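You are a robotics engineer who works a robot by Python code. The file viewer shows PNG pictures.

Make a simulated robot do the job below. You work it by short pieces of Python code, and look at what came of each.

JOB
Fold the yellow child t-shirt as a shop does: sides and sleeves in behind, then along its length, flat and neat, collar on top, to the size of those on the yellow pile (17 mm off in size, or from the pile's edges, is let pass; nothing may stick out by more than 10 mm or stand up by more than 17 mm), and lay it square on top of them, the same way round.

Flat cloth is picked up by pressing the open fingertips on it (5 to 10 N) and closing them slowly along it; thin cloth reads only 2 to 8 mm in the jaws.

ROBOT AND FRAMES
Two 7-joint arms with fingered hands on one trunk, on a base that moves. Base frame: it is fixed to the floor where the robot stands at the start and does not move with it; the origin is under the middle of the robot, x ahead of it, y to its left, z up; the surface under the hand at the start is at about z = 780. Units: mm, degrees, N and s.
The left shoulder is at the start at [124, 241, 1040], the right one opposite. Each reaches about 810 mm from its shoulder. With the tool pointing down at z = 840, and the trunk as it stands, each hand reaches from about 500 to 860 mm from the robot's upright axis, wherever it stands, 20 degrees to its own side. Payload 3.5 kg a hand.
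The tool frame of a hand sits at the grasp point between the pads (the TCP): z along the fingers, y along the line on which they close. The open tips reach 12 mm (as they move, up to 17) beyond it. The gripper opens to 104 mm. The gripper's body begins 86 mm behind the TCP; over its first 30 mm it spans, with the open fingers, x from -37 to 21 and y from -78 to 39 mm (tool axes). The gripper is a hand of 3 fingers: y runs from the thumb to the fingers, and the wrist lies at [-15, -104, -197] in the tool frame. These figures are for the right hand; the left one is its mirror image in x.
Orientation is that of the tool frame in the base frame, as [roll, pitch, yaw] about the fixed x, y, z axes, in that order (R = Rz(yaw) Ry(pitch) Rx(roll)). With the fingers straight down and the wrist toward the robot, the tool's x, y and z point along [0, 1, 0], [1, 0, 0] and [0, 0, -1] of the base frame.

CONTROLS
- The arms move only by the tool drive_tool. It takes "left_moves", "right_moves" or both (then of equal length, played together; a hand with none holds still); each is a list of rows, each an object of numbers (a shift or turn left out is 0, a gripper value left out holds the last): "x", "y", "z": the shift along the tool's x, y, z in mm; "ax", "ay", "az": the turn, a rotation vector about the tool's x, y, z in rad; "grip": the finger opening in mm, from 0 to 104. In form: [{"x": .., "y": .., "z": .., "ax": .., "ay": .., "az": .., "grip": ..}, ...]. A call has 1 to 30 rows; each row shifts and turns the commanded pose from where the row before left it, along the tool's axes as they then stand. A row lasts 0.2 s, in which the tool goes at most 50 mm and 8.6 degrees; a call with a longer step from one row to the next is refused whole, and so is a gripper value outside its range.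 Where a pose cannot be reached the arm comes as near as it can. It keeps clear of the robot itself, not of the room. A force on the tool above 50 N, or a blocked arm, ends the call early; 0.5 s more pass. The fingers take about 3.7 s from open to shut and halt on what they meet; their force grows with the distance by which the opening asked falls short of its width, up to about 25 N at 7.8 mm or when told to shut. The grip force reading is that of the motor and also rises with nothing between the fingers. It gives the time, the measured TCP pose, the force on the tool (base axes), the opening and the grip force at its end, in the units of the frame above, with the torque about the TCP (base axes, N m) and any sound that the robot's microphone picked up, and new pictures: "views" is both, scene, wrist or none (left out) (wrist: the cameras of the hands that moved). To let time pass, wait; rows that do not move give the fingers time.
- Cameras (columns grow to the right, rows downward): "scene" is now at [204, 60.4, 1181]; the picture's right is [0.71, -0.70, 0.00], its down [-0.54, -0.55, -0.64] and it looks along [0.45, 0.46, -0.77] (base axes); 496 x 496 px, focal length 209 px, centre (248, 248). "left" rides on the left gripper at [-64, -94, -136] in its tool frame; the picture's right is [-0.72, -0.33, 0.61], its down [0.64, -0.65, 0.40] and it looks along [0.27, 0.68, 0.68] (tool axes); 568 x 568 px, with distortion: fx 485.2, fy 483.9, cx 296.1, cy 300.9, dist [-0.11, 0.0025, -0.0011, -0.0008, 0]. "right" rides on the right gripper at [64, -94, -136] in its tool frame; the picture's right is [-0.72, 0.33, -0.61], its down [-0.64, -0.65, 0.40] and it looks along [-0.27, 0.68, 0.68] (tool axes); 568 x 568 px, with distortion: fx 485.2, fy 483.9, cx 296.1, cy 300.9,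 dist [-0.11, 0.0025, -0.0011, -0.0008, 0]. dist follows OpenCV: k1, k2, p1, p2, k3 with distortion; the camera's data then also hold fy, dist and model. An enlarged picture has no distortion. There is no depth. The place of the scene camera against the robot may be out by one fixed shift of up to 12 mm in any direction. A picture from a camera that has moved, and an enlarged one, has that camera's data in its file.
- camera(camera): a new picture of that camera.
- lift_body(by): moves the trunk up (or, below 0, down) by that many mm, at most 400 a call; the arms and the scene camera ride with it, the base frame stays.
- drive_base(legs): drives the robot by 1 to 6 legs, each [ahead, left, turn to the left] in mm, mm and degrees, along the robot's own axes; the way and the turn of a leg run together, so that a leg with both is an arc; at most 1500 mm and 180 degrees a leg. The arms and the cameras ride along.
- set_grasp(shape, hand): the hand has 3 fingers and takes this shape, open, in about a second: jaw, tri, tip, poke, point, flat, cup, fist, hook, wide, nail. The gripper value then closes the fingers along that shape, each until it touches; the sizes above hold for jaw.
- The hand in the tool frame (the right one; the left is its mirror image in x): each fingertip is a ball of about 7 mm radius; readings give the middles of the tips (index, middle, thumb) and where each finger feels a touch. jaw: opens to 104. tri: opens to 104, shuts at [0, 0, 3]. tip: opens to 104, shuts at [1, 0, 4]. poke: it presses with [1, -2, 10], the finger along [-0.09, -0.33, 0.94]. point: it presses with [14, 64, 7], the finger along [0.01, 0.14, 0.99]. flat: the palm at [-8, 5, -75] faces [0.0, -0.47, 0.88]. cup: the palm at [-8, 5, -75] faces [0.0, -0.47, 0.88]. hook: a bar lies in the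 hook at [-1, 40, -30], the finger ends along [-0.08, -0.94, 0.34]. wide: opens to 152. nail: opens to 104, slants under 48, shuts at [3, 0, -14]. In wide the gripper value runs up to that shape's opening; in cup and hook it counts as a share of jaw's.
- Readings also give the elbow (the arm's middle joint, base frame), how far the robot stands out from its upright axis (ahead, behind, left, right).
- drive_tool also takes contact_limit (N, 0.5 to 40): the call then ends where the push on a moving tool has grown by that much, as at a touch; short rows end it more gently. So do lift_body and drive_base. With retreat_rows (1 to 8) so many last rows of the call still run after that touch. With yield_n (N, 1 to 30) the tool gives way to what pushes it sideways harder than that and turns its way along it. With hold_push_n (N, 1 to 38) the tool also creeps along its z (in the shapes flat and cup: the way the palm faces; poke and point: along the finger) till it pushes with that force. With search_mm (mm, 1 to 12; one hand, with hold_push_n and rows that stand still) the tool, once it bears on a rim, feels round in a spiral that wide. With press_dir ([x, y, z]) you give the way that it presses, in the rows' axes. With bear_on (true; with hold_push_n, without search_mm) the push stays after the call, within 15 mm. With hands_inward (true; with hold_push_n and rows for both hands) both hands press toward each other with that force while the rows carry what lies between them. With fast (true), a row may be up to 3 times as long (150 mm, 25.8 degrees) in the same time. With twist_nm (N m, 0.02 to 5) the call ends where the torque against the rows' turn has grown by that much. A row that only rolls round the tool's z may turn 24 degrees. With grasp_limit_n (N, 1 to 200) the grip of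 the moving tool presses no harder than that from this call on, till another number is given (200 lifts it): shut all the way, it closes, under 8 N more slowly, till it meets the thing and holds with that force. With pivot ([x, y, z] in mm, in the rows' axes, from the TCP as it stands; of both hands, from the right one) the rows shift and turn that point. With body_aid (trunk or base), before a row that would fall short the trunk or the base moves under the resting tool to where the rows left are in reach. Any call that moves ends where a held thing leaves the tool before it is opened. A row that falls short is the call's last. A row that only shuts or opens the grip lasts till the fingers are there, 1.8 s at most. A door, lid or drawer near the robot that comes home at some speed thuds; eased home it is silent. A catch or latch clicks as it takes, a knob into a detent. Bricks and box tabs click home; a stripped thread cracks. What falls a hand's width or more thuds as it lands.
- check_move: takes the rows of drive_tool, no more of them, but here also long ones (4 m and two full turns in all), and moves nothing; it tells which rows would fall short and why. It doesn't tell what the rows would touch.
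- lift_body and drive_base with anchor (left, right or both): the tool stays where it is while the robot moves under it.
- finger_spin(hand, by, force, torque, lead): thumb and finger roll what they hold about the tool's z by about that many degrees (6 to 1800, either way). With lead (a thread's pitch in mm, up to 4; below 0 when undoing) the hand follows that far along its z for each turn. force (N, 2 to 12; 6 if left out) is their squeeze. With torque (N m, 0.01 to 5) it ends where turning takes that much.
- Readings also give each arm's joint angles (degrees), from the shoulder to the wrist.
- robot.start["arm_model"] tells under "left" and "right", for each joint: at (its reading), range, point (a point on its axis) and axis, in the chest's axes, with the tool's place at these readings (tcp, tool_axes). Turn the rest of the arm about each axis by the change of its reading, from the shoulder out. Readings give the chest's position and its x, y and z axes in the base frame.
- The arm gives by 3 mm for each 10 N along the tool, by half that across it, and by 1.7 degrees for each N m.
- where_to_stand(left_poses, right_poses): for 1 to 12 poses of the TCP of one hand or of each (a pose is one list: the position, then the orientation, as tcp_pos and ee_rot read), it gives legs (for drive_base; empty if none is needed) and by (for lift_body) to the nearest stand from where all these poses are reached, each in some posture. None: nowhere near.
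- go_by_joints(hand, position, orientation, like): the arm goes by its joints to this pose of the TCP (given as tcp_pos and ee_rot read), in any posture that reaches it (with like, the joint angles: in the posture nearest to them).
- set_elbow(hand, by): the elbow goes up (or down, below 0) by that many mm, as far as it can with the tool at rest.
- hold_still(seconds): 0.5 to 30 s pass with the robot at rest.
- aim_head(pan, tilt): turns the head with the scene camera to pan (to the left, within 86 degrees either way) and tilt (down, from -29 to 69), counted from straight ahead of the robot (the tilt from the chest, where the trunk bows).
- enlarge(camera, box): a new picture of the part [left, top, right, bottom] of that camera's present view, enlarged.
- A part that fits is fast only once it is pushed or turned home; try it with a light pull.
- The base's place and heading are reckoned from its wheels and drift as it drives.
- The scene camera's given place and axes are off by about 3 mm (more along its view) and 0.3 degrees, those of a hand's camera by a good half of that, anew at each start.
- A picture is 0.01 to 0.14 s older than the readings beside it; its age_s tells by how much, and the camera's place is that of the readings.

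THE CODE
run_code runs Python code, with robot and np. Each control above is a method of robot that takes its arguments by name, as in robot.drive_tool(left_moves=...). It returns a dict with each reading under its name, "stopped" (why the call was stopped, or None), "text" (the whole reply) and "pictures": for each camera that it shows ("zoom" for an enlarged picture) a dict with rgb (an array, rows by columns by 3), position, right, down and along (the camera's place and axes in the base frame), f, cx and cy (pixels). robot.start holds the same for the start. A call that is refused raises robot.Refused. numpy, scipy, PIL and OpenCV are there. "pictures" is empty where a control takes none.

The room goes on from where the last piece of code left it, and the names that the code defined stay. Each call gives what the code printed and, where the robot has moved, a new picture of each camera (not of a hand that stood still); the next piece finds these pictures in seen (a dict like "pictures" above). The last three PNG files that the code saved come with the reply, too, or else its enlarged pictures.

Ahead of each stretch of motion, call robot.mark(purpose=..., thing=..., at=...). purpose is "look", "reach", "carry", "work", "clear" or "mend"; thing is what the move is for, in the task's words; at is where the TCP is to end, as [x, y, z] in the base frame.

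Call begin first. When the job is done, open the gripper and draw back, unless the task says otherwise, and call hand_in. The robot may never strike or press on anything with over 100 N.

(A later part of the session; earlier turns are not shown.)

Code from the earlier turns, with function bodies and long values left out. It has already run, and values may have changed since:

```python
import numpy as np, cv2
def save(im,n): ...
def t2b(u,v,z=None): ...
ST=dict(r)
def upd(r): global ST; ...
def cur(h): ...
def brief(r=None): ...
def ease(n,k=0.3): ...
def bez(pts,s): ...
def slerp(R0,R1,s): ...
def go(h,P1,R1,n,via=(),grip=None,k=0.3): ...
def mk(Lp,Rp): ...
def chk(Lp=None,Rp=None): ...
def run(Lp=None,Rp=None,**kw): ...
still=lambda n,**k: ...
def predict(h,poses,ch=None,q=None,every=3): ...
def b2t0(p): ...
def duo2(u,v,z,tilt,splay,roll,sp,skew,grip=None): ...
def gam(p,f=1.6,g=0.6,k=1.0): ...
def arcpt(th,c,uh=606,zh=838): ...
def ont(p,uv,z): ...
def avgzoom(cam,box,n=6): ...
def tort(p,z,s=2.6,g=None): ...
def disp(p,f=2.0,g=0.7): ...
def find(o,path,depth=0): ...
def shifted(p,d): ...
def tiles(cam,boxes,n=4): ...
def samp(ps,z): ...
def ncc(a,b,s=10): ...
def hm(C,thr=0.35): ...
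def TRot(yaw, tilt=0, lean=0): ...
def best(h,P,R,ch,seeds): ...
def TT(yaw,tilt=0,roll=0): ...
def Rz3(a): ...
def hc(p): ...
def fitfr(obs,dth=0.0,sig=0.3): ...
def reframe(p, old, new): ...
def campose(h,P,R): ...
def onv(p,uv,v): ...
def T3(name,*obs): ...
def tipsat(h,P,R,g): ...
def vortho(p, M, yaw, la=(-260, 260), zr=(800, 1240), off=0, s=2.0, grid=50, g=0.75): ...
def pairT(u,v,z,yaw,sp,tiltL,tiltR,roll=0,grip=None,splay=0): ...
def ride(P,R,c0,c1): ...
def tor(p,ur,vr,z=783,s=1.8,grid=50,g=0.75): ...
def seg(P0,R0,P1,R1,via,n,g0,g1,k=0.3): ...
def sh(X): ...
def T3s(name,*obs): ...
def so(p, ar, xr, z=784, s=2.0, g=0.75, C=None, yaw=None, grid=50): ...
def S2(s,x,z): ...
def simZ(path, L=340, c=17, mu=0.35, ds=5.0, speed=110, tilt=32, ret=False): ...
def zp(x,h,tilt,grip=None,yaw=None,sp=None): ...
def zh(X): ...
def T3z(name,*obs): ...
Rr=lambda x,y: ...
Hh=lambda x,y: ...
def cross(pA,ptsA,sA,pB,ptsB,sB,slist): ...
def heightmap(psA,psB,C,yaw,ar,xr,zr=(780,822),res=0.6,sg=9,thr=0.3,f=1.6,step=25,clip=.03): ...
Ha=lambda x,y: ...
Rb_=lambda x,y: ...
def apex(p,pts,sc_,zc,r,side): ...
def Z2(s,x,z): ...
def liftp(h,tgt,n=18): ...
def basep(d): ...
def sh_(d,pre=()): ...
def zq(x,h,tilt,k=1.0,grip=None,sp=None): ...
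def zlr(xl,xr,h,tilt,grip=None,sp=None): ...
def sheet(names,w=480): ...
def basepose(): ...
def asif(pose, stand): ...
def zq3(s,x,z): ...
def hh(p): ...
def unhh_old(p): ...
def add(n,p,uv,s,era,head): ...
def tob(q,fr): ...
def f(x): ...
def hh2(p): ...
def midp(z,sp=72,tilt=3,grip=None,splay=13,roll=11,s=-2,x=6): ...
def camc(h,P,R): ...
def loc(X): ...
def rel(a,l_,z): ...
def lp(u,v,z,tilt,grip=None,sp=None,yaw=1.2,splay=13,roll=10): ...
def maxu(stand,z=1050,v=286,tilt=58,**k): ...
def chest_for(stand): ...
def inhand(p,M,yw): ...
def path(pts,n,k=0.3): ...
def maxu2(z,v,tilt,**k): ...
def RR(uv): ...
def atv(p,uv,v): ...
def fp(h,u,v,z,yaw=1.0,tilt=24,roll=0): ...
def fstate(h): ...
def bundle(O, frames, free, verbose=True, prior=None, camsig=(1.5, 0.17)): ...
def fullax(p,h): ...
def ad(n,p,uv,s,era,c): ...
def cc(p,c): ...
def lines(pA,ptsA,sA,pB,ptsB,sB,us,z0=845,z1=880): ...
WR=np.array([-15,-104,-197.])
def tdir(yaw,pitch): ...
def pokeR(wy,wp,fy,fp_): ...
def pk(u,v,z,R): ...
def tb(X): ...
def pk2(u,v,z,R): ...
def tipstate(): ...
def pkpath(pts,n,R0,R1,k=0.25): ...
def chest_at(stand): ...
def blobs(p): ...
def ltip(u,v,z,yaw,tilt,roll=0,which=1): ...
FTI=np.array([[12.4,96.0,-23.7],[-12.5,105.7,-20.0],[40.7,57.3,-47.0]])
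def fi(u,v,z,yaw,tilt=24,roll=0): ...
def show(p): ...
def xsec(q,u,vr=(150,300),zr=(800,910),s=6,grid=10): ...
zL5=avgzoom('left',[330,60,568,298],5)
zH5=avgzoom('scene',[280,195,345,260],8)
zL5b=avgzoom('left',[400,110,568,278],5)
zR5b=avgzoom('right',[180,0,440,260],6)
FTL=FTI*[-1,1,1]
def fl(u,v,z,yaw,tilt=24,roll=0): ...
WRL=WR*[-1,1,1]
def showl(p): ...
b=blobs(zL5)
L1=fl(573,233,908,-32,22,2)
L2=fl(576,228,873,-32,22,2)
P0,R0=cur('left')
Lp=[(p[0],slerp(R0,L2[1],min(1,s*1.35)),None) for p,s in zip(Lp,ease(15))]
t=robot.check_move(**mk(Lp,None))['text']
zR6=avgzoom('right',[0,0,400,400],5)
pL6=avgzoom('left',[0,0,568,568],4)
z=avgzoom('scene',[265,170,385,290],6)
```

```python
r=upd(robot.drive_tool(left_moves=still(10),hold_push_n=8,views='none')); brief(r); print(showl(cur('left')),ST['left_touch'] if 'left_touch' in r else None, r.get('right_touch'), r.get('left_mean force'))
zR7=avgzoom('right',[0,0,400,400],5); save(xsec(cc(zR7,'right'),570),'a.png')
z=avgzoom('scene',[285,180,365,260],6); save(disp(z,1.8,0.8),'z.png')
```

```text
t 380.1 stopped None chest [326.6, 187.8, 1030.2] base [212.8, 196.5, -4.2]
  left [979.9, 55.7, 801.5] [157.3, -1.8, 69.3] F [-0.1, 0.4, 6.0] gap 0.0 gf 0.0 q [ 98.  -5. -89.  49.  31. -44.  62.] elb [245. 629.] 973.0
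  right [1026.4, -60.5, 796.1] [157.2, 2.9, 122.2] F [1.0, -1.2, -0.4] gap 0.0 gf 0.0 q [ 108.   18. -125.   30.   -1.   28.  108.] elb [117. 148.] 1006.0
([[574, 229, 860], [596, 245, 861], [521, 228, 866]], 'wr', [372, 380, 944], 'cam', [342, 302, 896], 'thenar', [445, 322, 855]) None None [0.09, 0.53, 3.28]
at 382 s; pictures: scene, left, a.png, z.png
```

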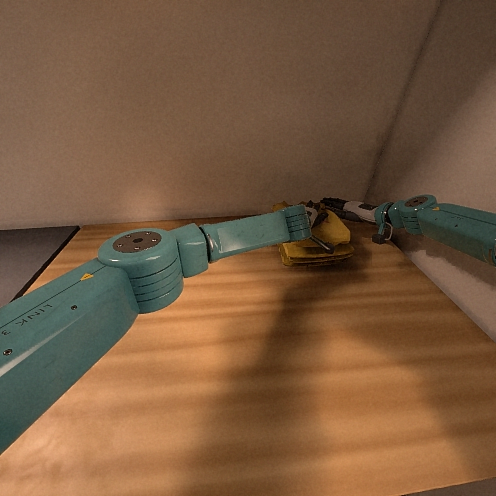

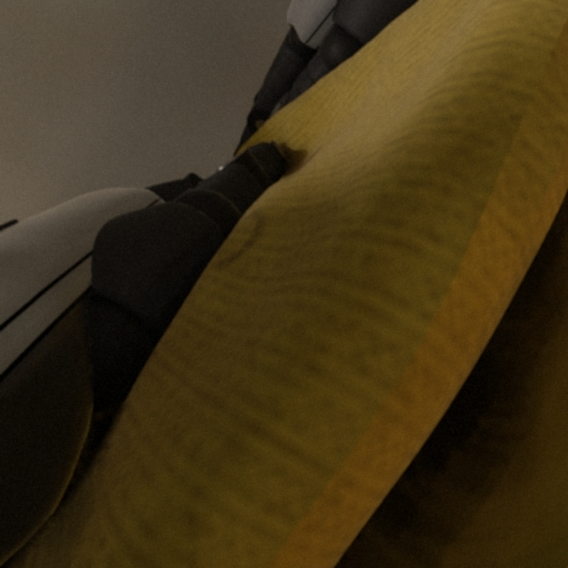

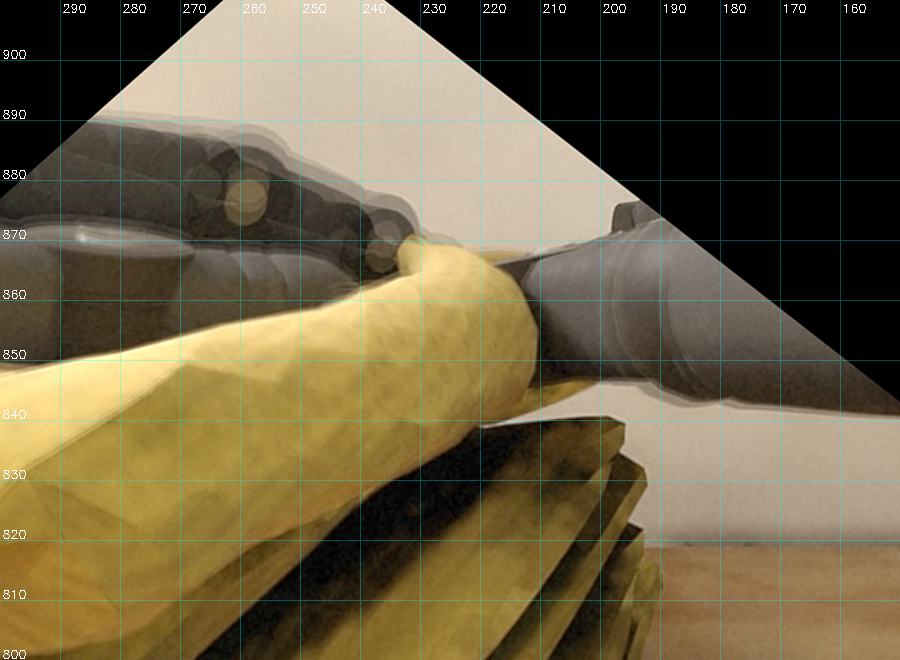

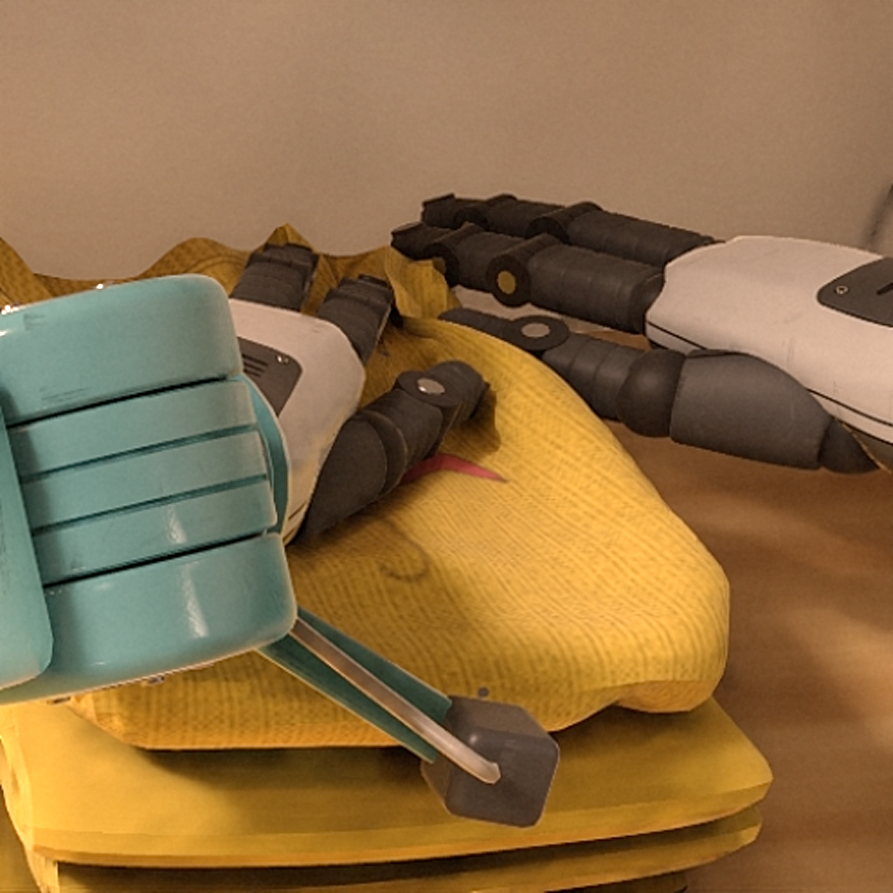

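```python
B=[fi(*q[:3],q[3],23,-3) for q in path([(607,204,854,23),(608,190,856,20),(610,170,860,15),(610,152,866,10)],8)]
t=robot.check_move(**mk(None,B))['text']; print(t[:60],show(B[-1]))
if t.startswith('every'):
    robot.mark(purpose='clear',thing='right side fold of the yellow t-shirt',at=[float(x) for x in B[-1][0]])
    r=run(None,B,views='none'); print(show(cur('right')),showl(cur('left')))
zR8=avgzoom('right',[0,0,400,400],5); save(xsec(cc(zR8,'right'),590),'a.png')
z=avgzoom('scene',[285,180,365,260],6); save(disp(z,1.8,0.8),'z.png')
```

```text
every row is in reach
right fingertips at the last pose, as  ([[610, 152, 866], [624, 129, 868], [561, 173, 871]], 'wr', [365, 90, 948], 'cam', [367, 174, 899])
t 384.0 stopped None chest [326.7, 187.7, 1030.2] base [212.8, 196.5, -4.2]
  left [979.7, 55.7, 800.9] [157.4, -1.8, 69.3] F [0.4, 0.0, 4.8] gap 0.0 gf 0.1 q [ 98.  -5. -89.  48.  31. -44.  61.] elb [245. 629.] 973.0
  right [1028.5, -96.2, 807.2] [156.8, 2.7, 109.6] F [0.8, -0.2, -0.4] gap 0.0 gf 0.1 q [ 115.   23. -135.   45.   -1.   12.  120.] elb [102. 124.] 1041.0
([[609, 152, 866], [624, 129, 868], [561, 173, 871]], 'wr', [364, 88, 948], 'cam', [366, 172, 899]) ([[574, 229, 859], [596, 245, 860], [521, 228, 865]], 'wr', [372, 380, 943], 'cam', [342, 301, 895], 'thenar', [445, 322, 855])
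at 384 s; pictures: scene, right, a.png, z.png
```

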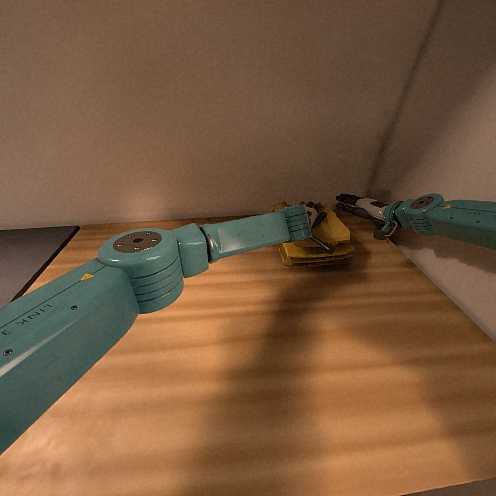

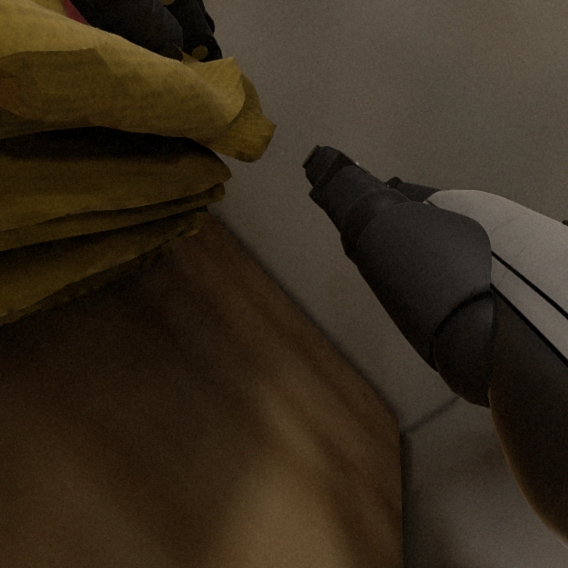

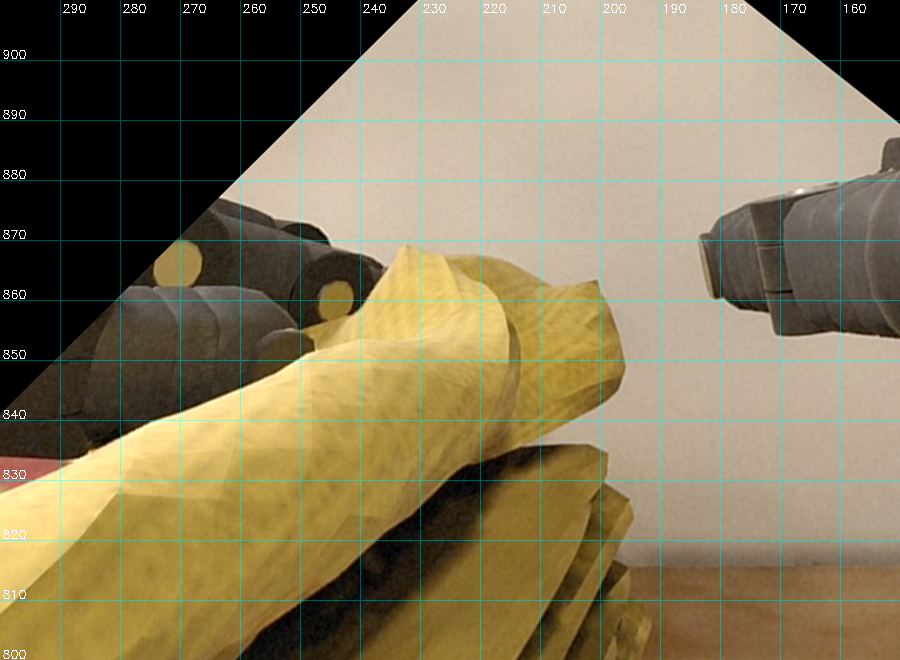

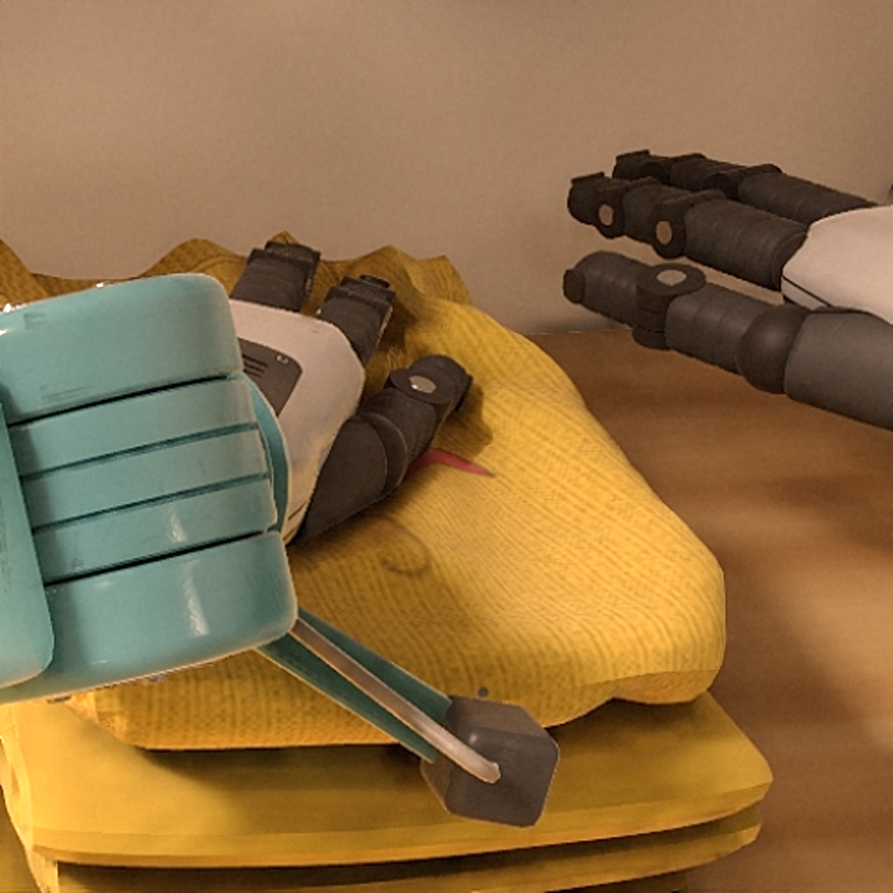

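```python
L3=fl(560,250,975,-26,18,0)
P0,R0=cur('left'); Lp=go('left',L3[0],L3[1],12,via=[P0+[0,0,45],P0+[0,0,85]])
Lp=[(p[0],slerp(R0,L3[1],max(0,(s-0.3)/0.7)),None) for p,s in zip(Lp,ease(12))]
t=robot.check_move(**mk(Lp,None))['text']; print(t[:60],showl(Lp[-1]))
if t.startswith('every'):
    robot.mark(purpose='clear',thing='yellow t-shirt',at=[float(x) for x in Lp[-1][0]])
    r=run(Lp,None,views='none')
zR9=avgzoom('right',[0,0,400,400],5); save(xsec(cc(zR9,'right'),590),'a.png')
pL9=avgzoom('left',[0,0,568,568],4); save(disp(pL9,1.6,0.8),'l.png')
z=avgzoom('scene',[265,180,365,280],6); save(disp(z,1.8,0.8),'z.png')
```

```text
every row is in reach
left fingertips at the last pose, as n ([[560, 250, 975], [580, 268, 974], [508, 244, 985]], 'wr', [353, 381, 1078], 'cam', [326, 301, 1032], 'thenar', [423, 330, 983])
t 387.4 stopped None chest [327.1, 187.7, 1030.2] base [212.9, 196.5, -4.2]
  left [955.4, 66.7, 920.6] [162.5, 0.1, 74.3] F [0.1, 0.1, -0.3] gap 0.0 gf 0.0 q [112.  -2. -86.  57.  48. -61.  58.] elb [254. 641.] 1049.0
  right [1028.9, -96.1, 806.3] [156.9, 2.7, 109.6] F [0.7, 0.0, -0.4] gap 0.0 gf 0.0 q [ 115.   23. -135.   45.   -1.   12.  120.] elb [103. 125.] 1040.0
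at 387 s; pictures: scene, left, a.png, l.png, z.png
```

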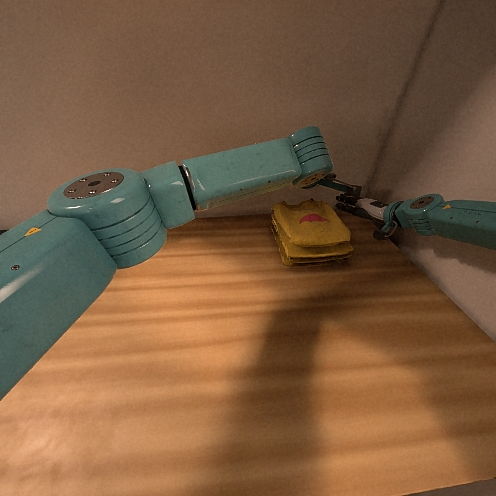

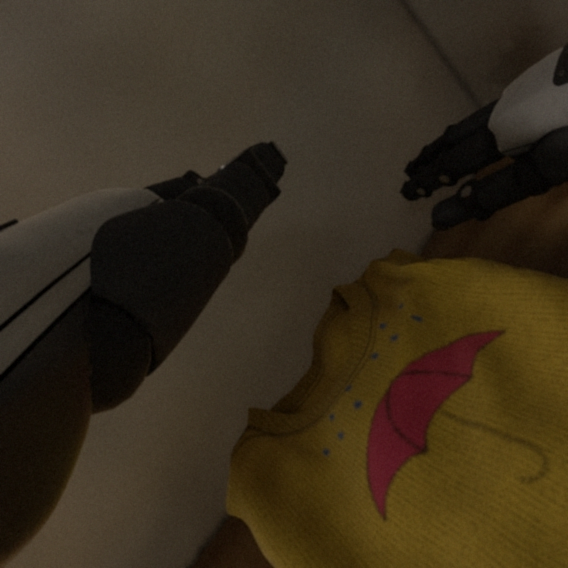

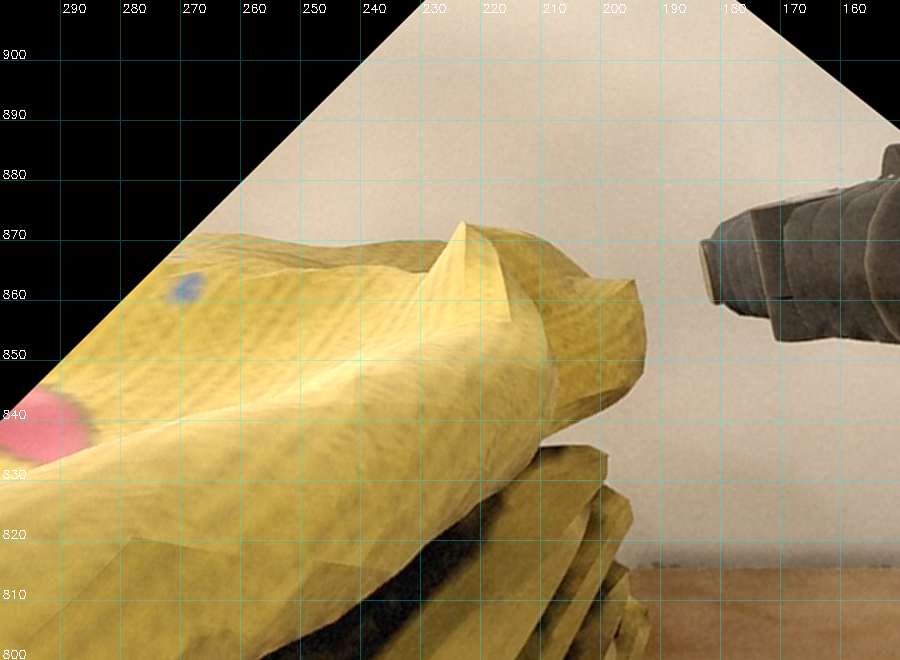

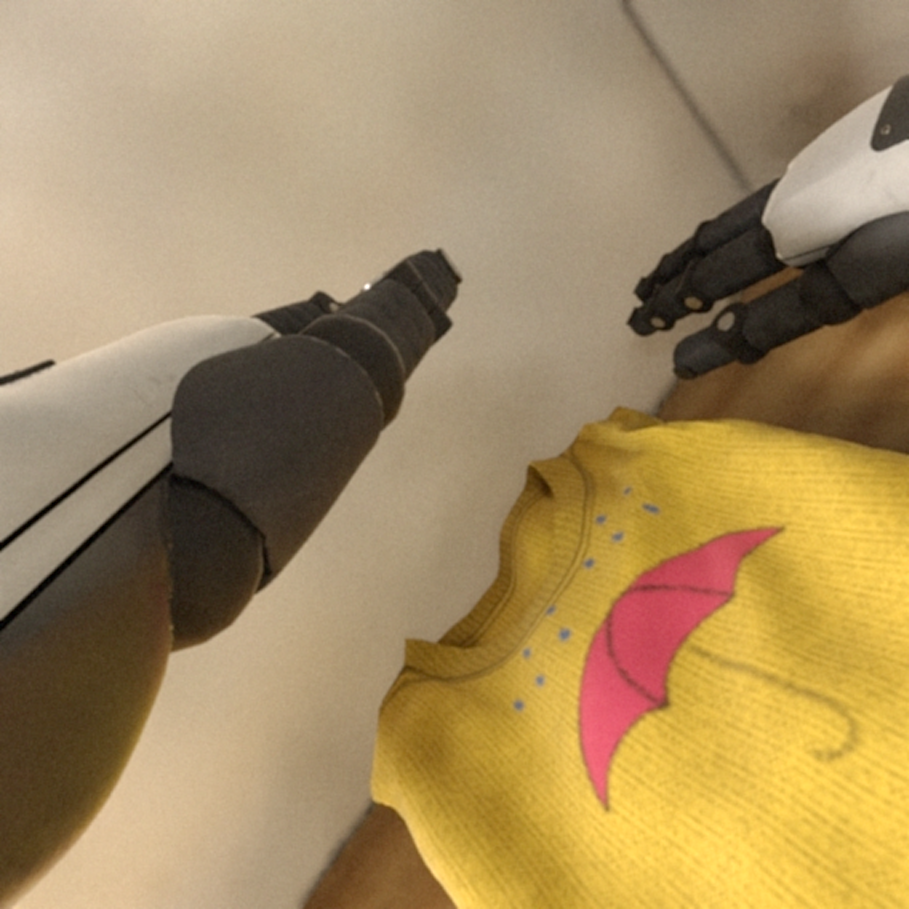

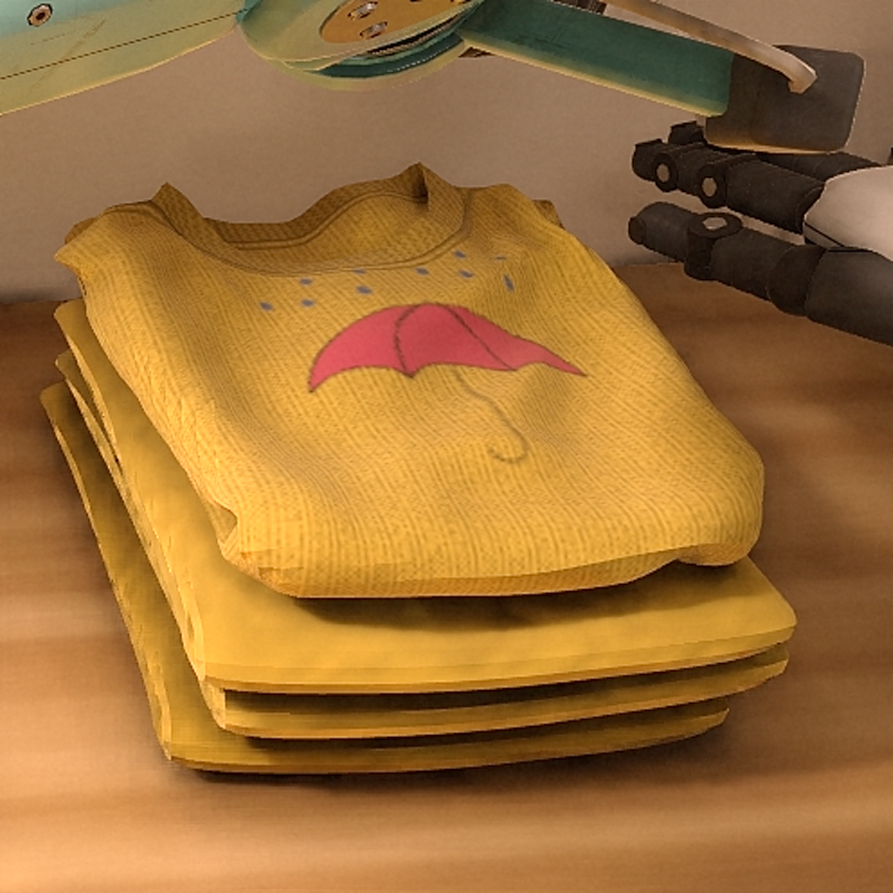

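```python
zh=[avgzoom('scene',b,10) for b in ([262,190,322,250],[300,190,360,250],[270,215,330,275],[300,215,360,275])]
zl=[avgzoom('left',b,6) for b in ([210,230,410,430],[368,230,568,430],[210,368,410,568],[368,368,568,568])]
PH=[cc(hh2(p),'head') for p in zh]; PL=[cc(p,'left') for p in zl]
im,Z,Qc=heightmap(PH,PL,(0,0),0,(-395,-175),(385,645),zr=(840,895),res=0.6,sg=8,thr=0.3,f=2.2,step=20)
save(im,'hm.png')
save(so(PH[0],(-400,-170),(380,650),z=868,s=3.3,C=(0,0),yaw=0,grid=20),'o.png')
zH9=avgzoom('scene',[262,185,362,285],10); qH=cc(hh2(zH9),'head')
save(so(qH,(-400,-170),(380,650),z=866,s=3.3,C=(0,0),yaw=0,grid=20),'o.png')
```

```text
at 387 s; pictures: hm.png, o.png
```

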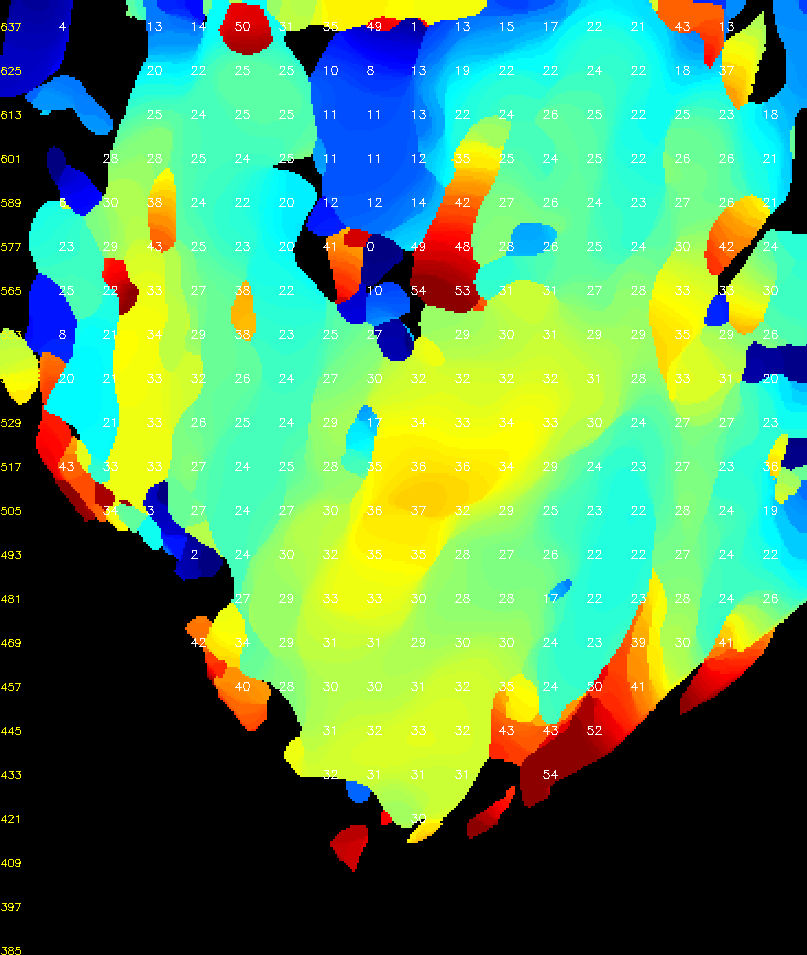

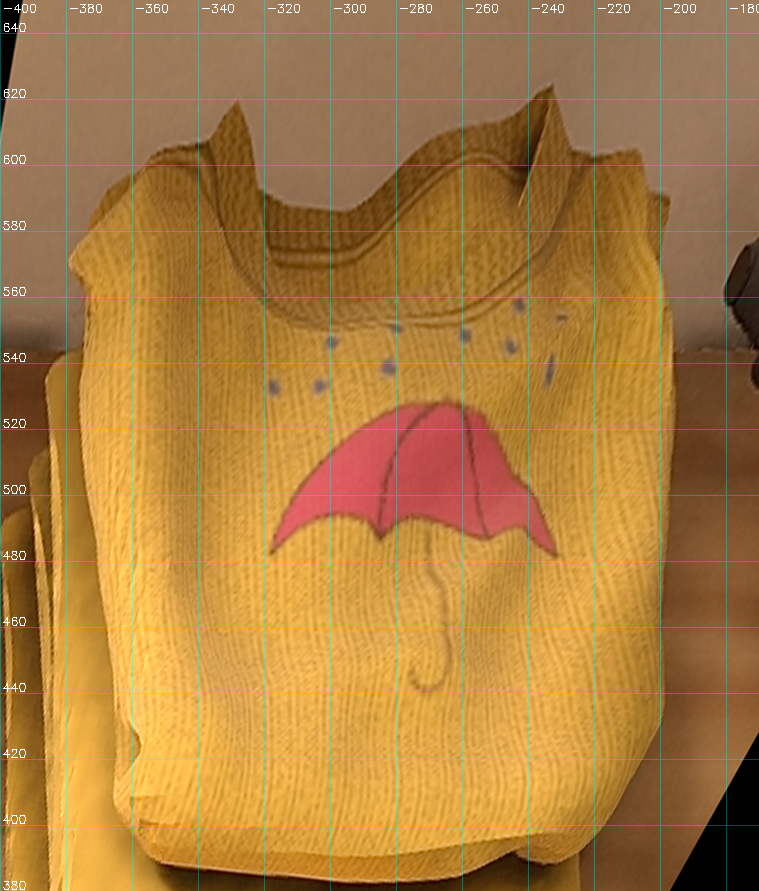

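```python
zlc=avgzoom('left',[190,380,378,568],8); zhc=avgzoom('scene',[262,195,302,235],12)
save(disp(zlc,1.6,0.7),'l.png'); save(disp(zhc,1.8,0.7),'z.png')
zlr=avgzoom('left',[310,225,450,365],8); save(disp(zlr,1.6,0.7),'l2.png')
```

```text
at 387 s; pictures: l.png, z.png, l2.png
```

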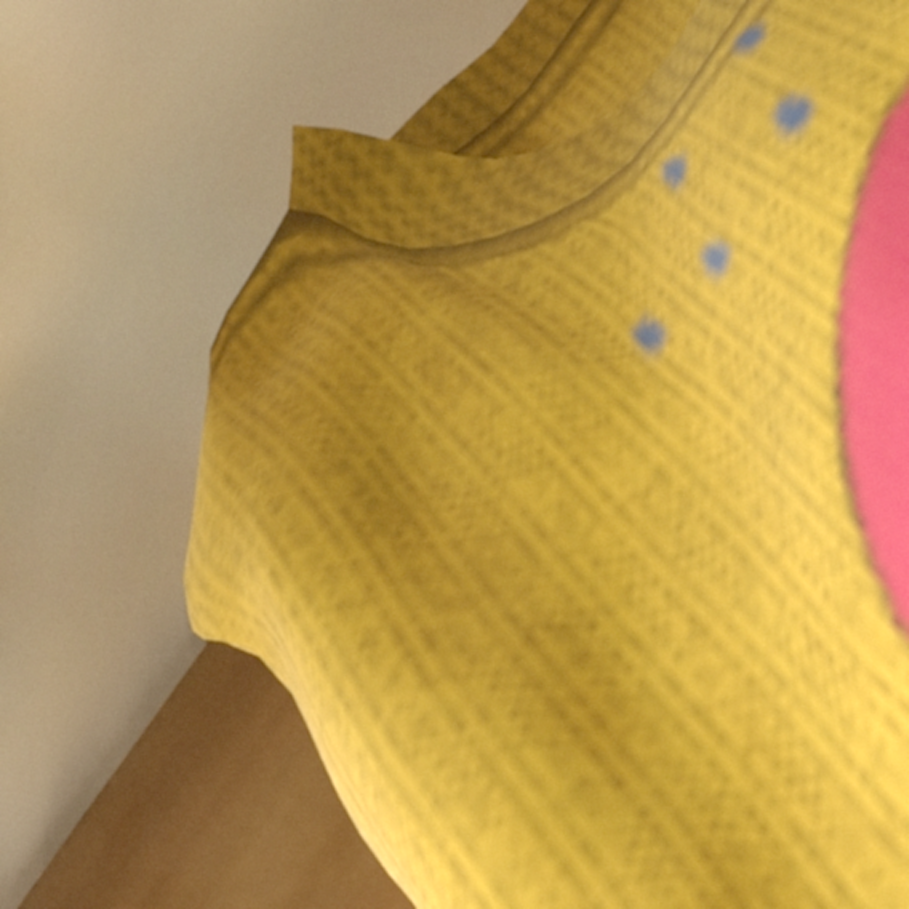

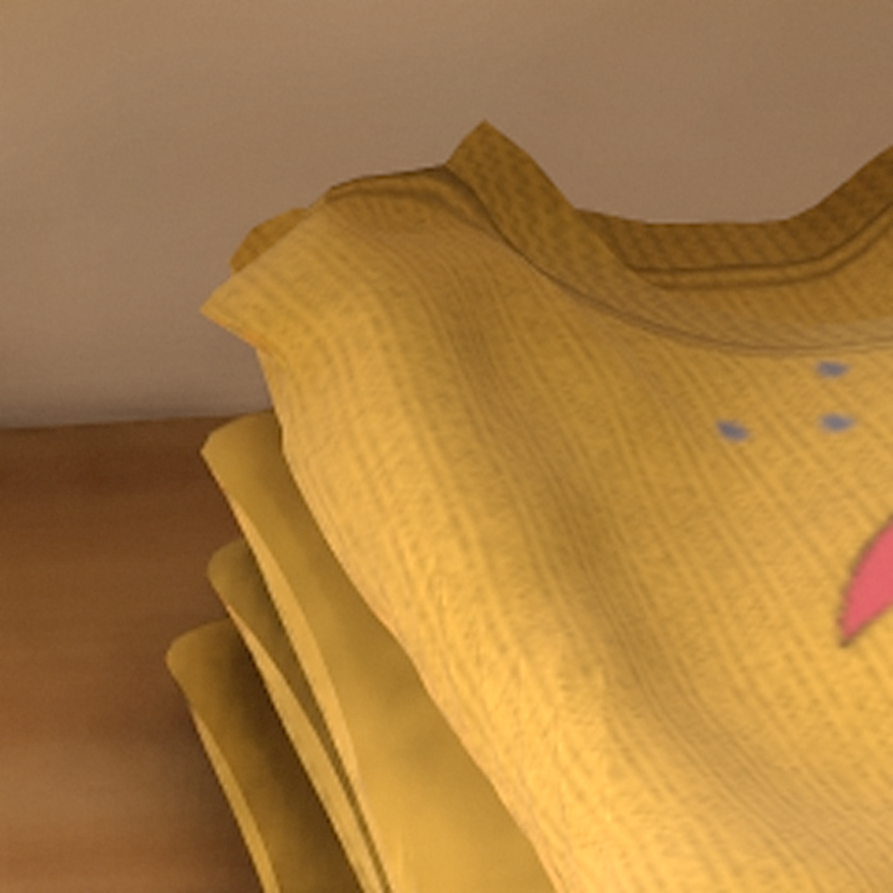

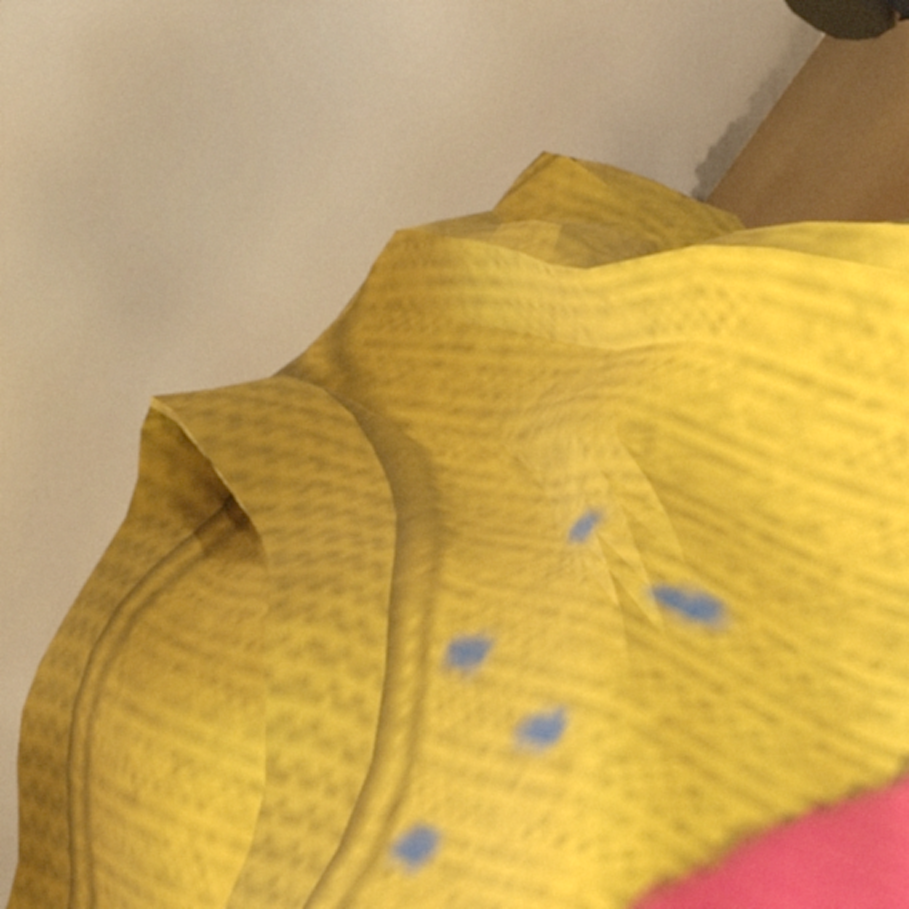

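```python
a=cc(zlc,'left'); h_=cc(hh2(zhc),'head')
T3('left point',(a,(197,636),1.6),(h_,(201,311),1.8))
T3('left collar tip',(a,(294,126),1.6),(h_,(486,120),1.8))
T3('seam a',(a,(289,210),1.6),(h_,(445,167),1.8))
T3('seam b',(a,(211,352),1.6),(h_,(328,189),1.8))
T3('drop',(a,(648,334),1.6),(h_,(732,431),1.8))
print('cams',tb(np.array(h_['position'])),tb(np.array(a['position'])))
for uv in [(232,265),(250,230),(300,207)]: print('behind',[ont(h_,np.array(uv)/1.8,z).round() for z in (846,855,865)])
for uv in [(262,352),(283,440),(350,570),(420,680),(490,780),(555,890)]: print('edge',[ont(h_,np.array(uv)/1.8,z).round() for z in (850,858,866)])
for uv in [(262,658),(295,697),(340,800),(415,905)]: print('edge L',[ont(a,np.array(uv)/1.6,z).round() for z in (858,866,872)])
for uv in [(203,452),(212,432),(240,416),(280,570),(340,720),(385,860)]: print('pile',[ont(h_,np.array(uv)/1.8,z).round() for z in (832,836)])
```

```text
left point [573.5 378. ] 863.0 [1. 1.]
left collar tip [618.5 327.8] 866.5 [0.1 0.1]
seam a [608.3 336.2] 865.1 [0.2 0.2]
seam b [599.6 355.2] 867.3 [0.1 0.1]
drop [534.9 316. ] 864.3 [0.1 0.1]
cams [  27.  513. 1181.] [ 348.  297. 1020.]
behind [array([617., 363., 846.]), array([601., 367., 855.]), array([584., 372., 865.])]
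behind [array([627., 359., 846.]), array([611., 363., 855.]), array([593., 367., 865.])]
behind [array([633., 350., 846.]), array([617., 354., 855.]), array([599., 359., 865.])]
edge [array([586., 366., 850.]), array([572., 370., 858.]), array([559., 373., 866.])]
edge [array([562., 368., 850.]), array([549., 372., 858.]), array([536., 375., 866.])]
edge [array([530., 366., 850.]), array([517., 370., 858.]), array([505., 374., 866.])]
edge [array([504., 363., 850.]), array([492., 367., 858.]), array([481., 371., 866.])]
edge [array([481., 360., 850.]), array([470., 364., 858.]), array([459., 367., 866.])]
edge [array([458., 358., 850.]), array([448., 362., 858.]), array([437., 365., 866.])]
edge L [array([566., 374., 858.]), array([555., 370., 866.]), array([547., 368., 872.])]
edge L [array([557., 373., 858.]), array([546., 369., 866.]), array([539., 366., 872.])]
edge L [array([540., 374., 858.]), array([531., 371., 866.]), array([524., 368., 872.])]
edge L [array([522., 373., 858.]), array([514., 369., 866.]), array([507., 366., 872.])]
pile [array([590., 372., 832.]), array([583., 374., 836.])]
pile [array([595., 370., 832.]), array([588., 372., 836.])]
pile [array([599., 365., 832.]), array([592., 367., 836.])]
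pile [array([558., 368., 832.]), array([552., 370., 836.])]
pile [array([522., 368., 832.]), array([516., 370., 836.])]
pile [array([490., 369., 832.]), array([485., 371., 836.])]
at 387 s; pictures: none, as the robot has not moved
```

```python
def two(h,keys,n,k=0.3,rot=(0,1)):
    P0,R0=cur(h); ss=ease(n,k); P=[P0]+[q[0] for q in keys]
    return [(bez(P,s),slerp(R0,keys[-1][1],float(np.clip((s-rot[0])/(rot[1]-rot[0]),0,1))),None) for s in ss]
n=17
RT=fp('right',508,288,869,20,24)
P0,R0=cur('right')
Rp=two('right',[(P0+[0,0,85],),(RT[0]+[0,0,75],),(RT[0]+[0,0,60],),RT],n,rot=(0.1,0.8))
LT=fl(566,404,861,-38,22,0)
P0l,R0l=cur('left')
Lp=two('left',[(LT[0]+[0,0,115],),(LT[0]+[0,0,70],),LT],n,rot=(0,0.8))
for a,b in list(zip(Lp,Rp))[1::2]: print(showl(a),'\n     ',show(b))
chk(Lp,Rp); predict('right',Rp,every=4); predict('left',Lp,every=4)
```

```text
([[564, 271, 972], [584, 289, 971], [512, 266, 982]], 'wr', [359, 405, 1076], 'cam', [331, 325, 1030], 'thenar', [428, 353, 980]) 
      ([[609, 154, 880], [623, 131, 881], [560, 175, 885]], 'wr', [364, 90, 962], 'cam', [366, 174, 913])
([[567, 316, 969], [588, 333, 968], [515, 312, 979]], 'wr', [365, 457, 1070], 'cam', [335, 378, 1024], 'thenar', [434, 403, 975]) 
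      ([[600, 172, 908], [614, 149, 910], [550, 192, 913]], 'wr', [356, 104, 990], 'cam', [356, 187, 941])
([[569, 357, 960], [591, 373, 960], [517, 355, 970]], 'wr', [372, 506, 1058], 'cam', [339, 427, 1012], 'thenar', [440, 448, 965]) 
      ([[580, 210, 929], [595, 188, 930], [530, 228, 934]], 'wr', [339, 131, 1009], 'cam', [336, 215, 962])
([[570, 383, 947], [592, 398, 947], [517, 383, 955]], 'wr', [377, 540, 1041], 'cam', [342, 462, 995], 'thenar', [444, 479, 949]) 
      ([[559, 249, 935], [575, 228, 936], [508, 265, 941]], 'wr', [321, 160, 1015], 'cam', [315, 245, 968])
([[569, 397, 929], [591, 411, 929], [516, 399, 937]], 'wr', [381, 563, 1019], 'cam', [344, 486, 974], 'thenar', [446, 498, 928]) 
      ([[542, 281, 931], [559, 261, 932], [490, 295, 936]], 'wr', [308, 182, 1010], 'cam', [298, 267, 964])
([[567, 402, 906], [590, 416, 906], [514, 407, 913]], 'wr', [385, 576, 993], 'cam', [345, 500, 948], 'thenar', [448, 508, 904]) 
      ([[531, 301, 917], [549, 281, 918], [479, 313, 922]], 'wr', [301, 191, 994], 'cam', [288, 276, 949])
([[566, 404, 881], [589, 417, 881], [513, 409, 888]], 'wr', [386, 580, 967], 'cam', [345, 504, 921], 'thenar', [449, 511, 878]) 
      ([[527, 308, 895], [546, 288, 896], [476, 319, 901]], 'wr', [299, 195, 972], 'cam', [285, 280, 927])
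([[566, 404, 864], [590, 417, 864], [513, 409, 871]], 'wr', [386, 580, 949], 'cam', [345, 504, 904], 'thenar', [449, 511, 860]) 
      ([[527, 308, 877], [545, 288, 877], [475, 319, 882]], 'wr', [299, 196, 954], 'cam', [285, 281, 909])
left_moves max step 24.9 mm 1.2 deg
right_moves max step 22.8 mm 1.2 deg
every row is in reach
left fingertips at the last pose, as now bent (base frame): [[1010.0, 185.0, 861.0], [1031.0, 200.0, 861.0], [956.0, 182.0, 868.0]]
right fingertips at the last pose, as now bent (base frame): [[991.0, 82.0, 876.0], [1011.0, 69.0, 874.0], [936.0, 84.0, 879.0]]
  right 3 [ 125.   23. -141.   56.    0.    9.  125.] err 0 elb [ 93. 121.] 1086
  right 7 [ 136.   25. -145.   78.    1.   -0.  127.] err 0 elb [ 72. 119.] 1137
  right 11 [ 135.   27. -141.   87.   -1.   -6.  125.] err 0 elb [ 70. 111.] 1130
  right 15 [ 128.   28. -137.   86.   -5.   -9.  123.] err 0 elb [ 76. 104.] 1098
  right 16 [ 127.   28. -136.   86.   -5.   -9.  123.] err 0 elb [ 77. 103.] 1095
  left 3 [111.  14. -86.  76.  47. -61.  59.] err 0 elb [276. 722.] 1043
  left 7 [108.  29. -87.  88.  46. -53.  56.] err 0 elb [275. 801.] 1025
  left 11 [103.  34. -88.  91.  42. -44.  53.] err 0 elb [268. 831.] 1000
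  left 15 [ 97.  34. -89.  90.  36. -40.  56.] err 0 elb [265. 832.] 976
  left 16 [ 97.  34. -89.  89.  36. -40.  56.] err 0 elb [265. 831.] 975
at 387 s; pictures: scene
```

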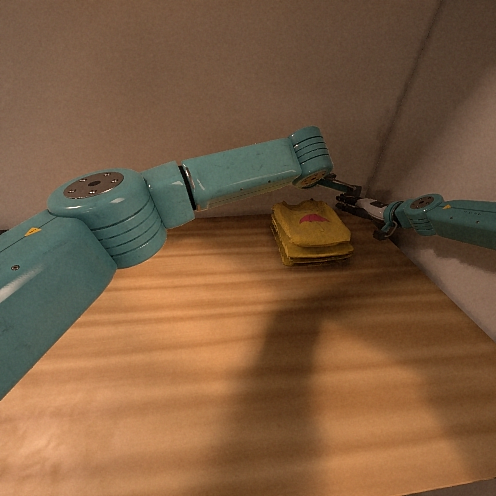

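```python
n=15
RU=fi(590,175,1000,12,14,-3)
P0,R0=cur('right')
Rp=two('right',[(P0+[0,0,70],),RU],n,rot=(0.2,1))
LT=fl(566,404,861,-38,22,0)
Lp=two('left',[(LT[0]+[0,0,115],),(LT[0]+[0,0,70],),LT],n,rot=(0,0.8))
print(show(RU)); predict('right',Rp,every=4)
t=robot.check_move(**mk(Lp,Rp))['text']; print(t[:200])
```

```text
([[590, 175, 1000], [605, 153, 1000], [542, 195, 1012]], 'wr', [363, 108, 1121], 'cam', [355, 190, 1070])
  right 3 [ 120.   23. -139.   48.   -0.   12.  123.] err 0 elb [100. 124.] 1064
  right 7 [ 128.   20. -145.   48.   -9.   20.  138.] err 0 elb [ 98. 134.] 1102
  right 11 [ 135.   20. -145.   49.  -19.   28.  149.] err 0 elb [ 89. 141.] 1134
  right 14 [ 137.   19. -145.   49.  -21.   31.  152.] err 0 elb [ 86. 144.] 1145
every row is in reach
left fingertips at the last pose, as now bent (base frame): [[1010.0, 185.0, 862.0], [1030.0, 200.0, 861.0], [956.0, 182.0, 868.0]]
right fingertips at the last pose, as now bent
at 387 s; pictures: scene
```

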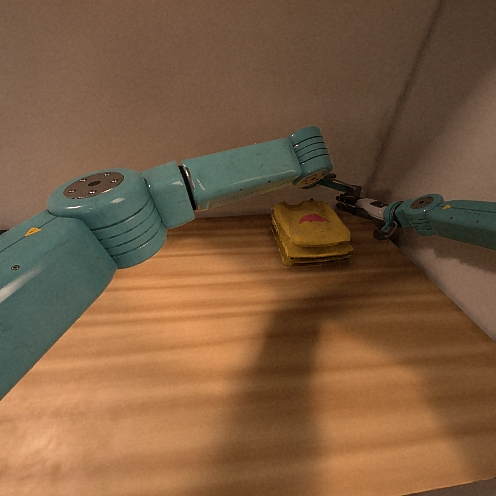

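```python
robot.mark(purpose='reach',thing='left shoulder corner of the yellow t-shirt',at=[float(x) for x in LT[0]])
r=run(Lp,Rp,views='none'); print(showl(cur('left')))
pL10=avgzoom('left',[0,0,568,568],5); save(disp(pL10,1.6,0.7),'l.png')
pR10=avgzoom('right',[0,0,568,568],5); save(disp(pR10,1.6,0.7),'r.png')
zL10=avgzoom('left',[200,0,568,368],6); save(xsec(cc(zL10,'left'),575,vr=(200,420),zr=(790,910),s=4.5),'a.png')
```

```text
t 391.1 stopped None chest [328.2, 187.7, 1027.7] base [212.8, 196.5, -4.2]
  left [944.5, 232.8, 803.7] [158.0, -0.1, 62.3] F [0.4, 0.5, 0.1] gap 0.0 gf 0.1 q [ 98.  34. -88.  90.  36. -40.  56.] elb [266. 832.] 973.0
  right [999.5, -82.3, 955.4] [165.7, 2.7, 111.3] F [0.8, -0.7, -0.3] gap 0.0 gf 0.2 q [ 136.   21. -139.   49.  -30.   32.  157.] elb [ 84. 137.] 1139.0
([[566, 404, 862], [589, 417, 862], [513, 409, 869]], 'wr', [386, 580, 947], 'cam', [345, 504, 902], 'thenar', [449, 511, 858])
at 391 s; pictures: scene, right, left, l.png, r.png, a.png
```

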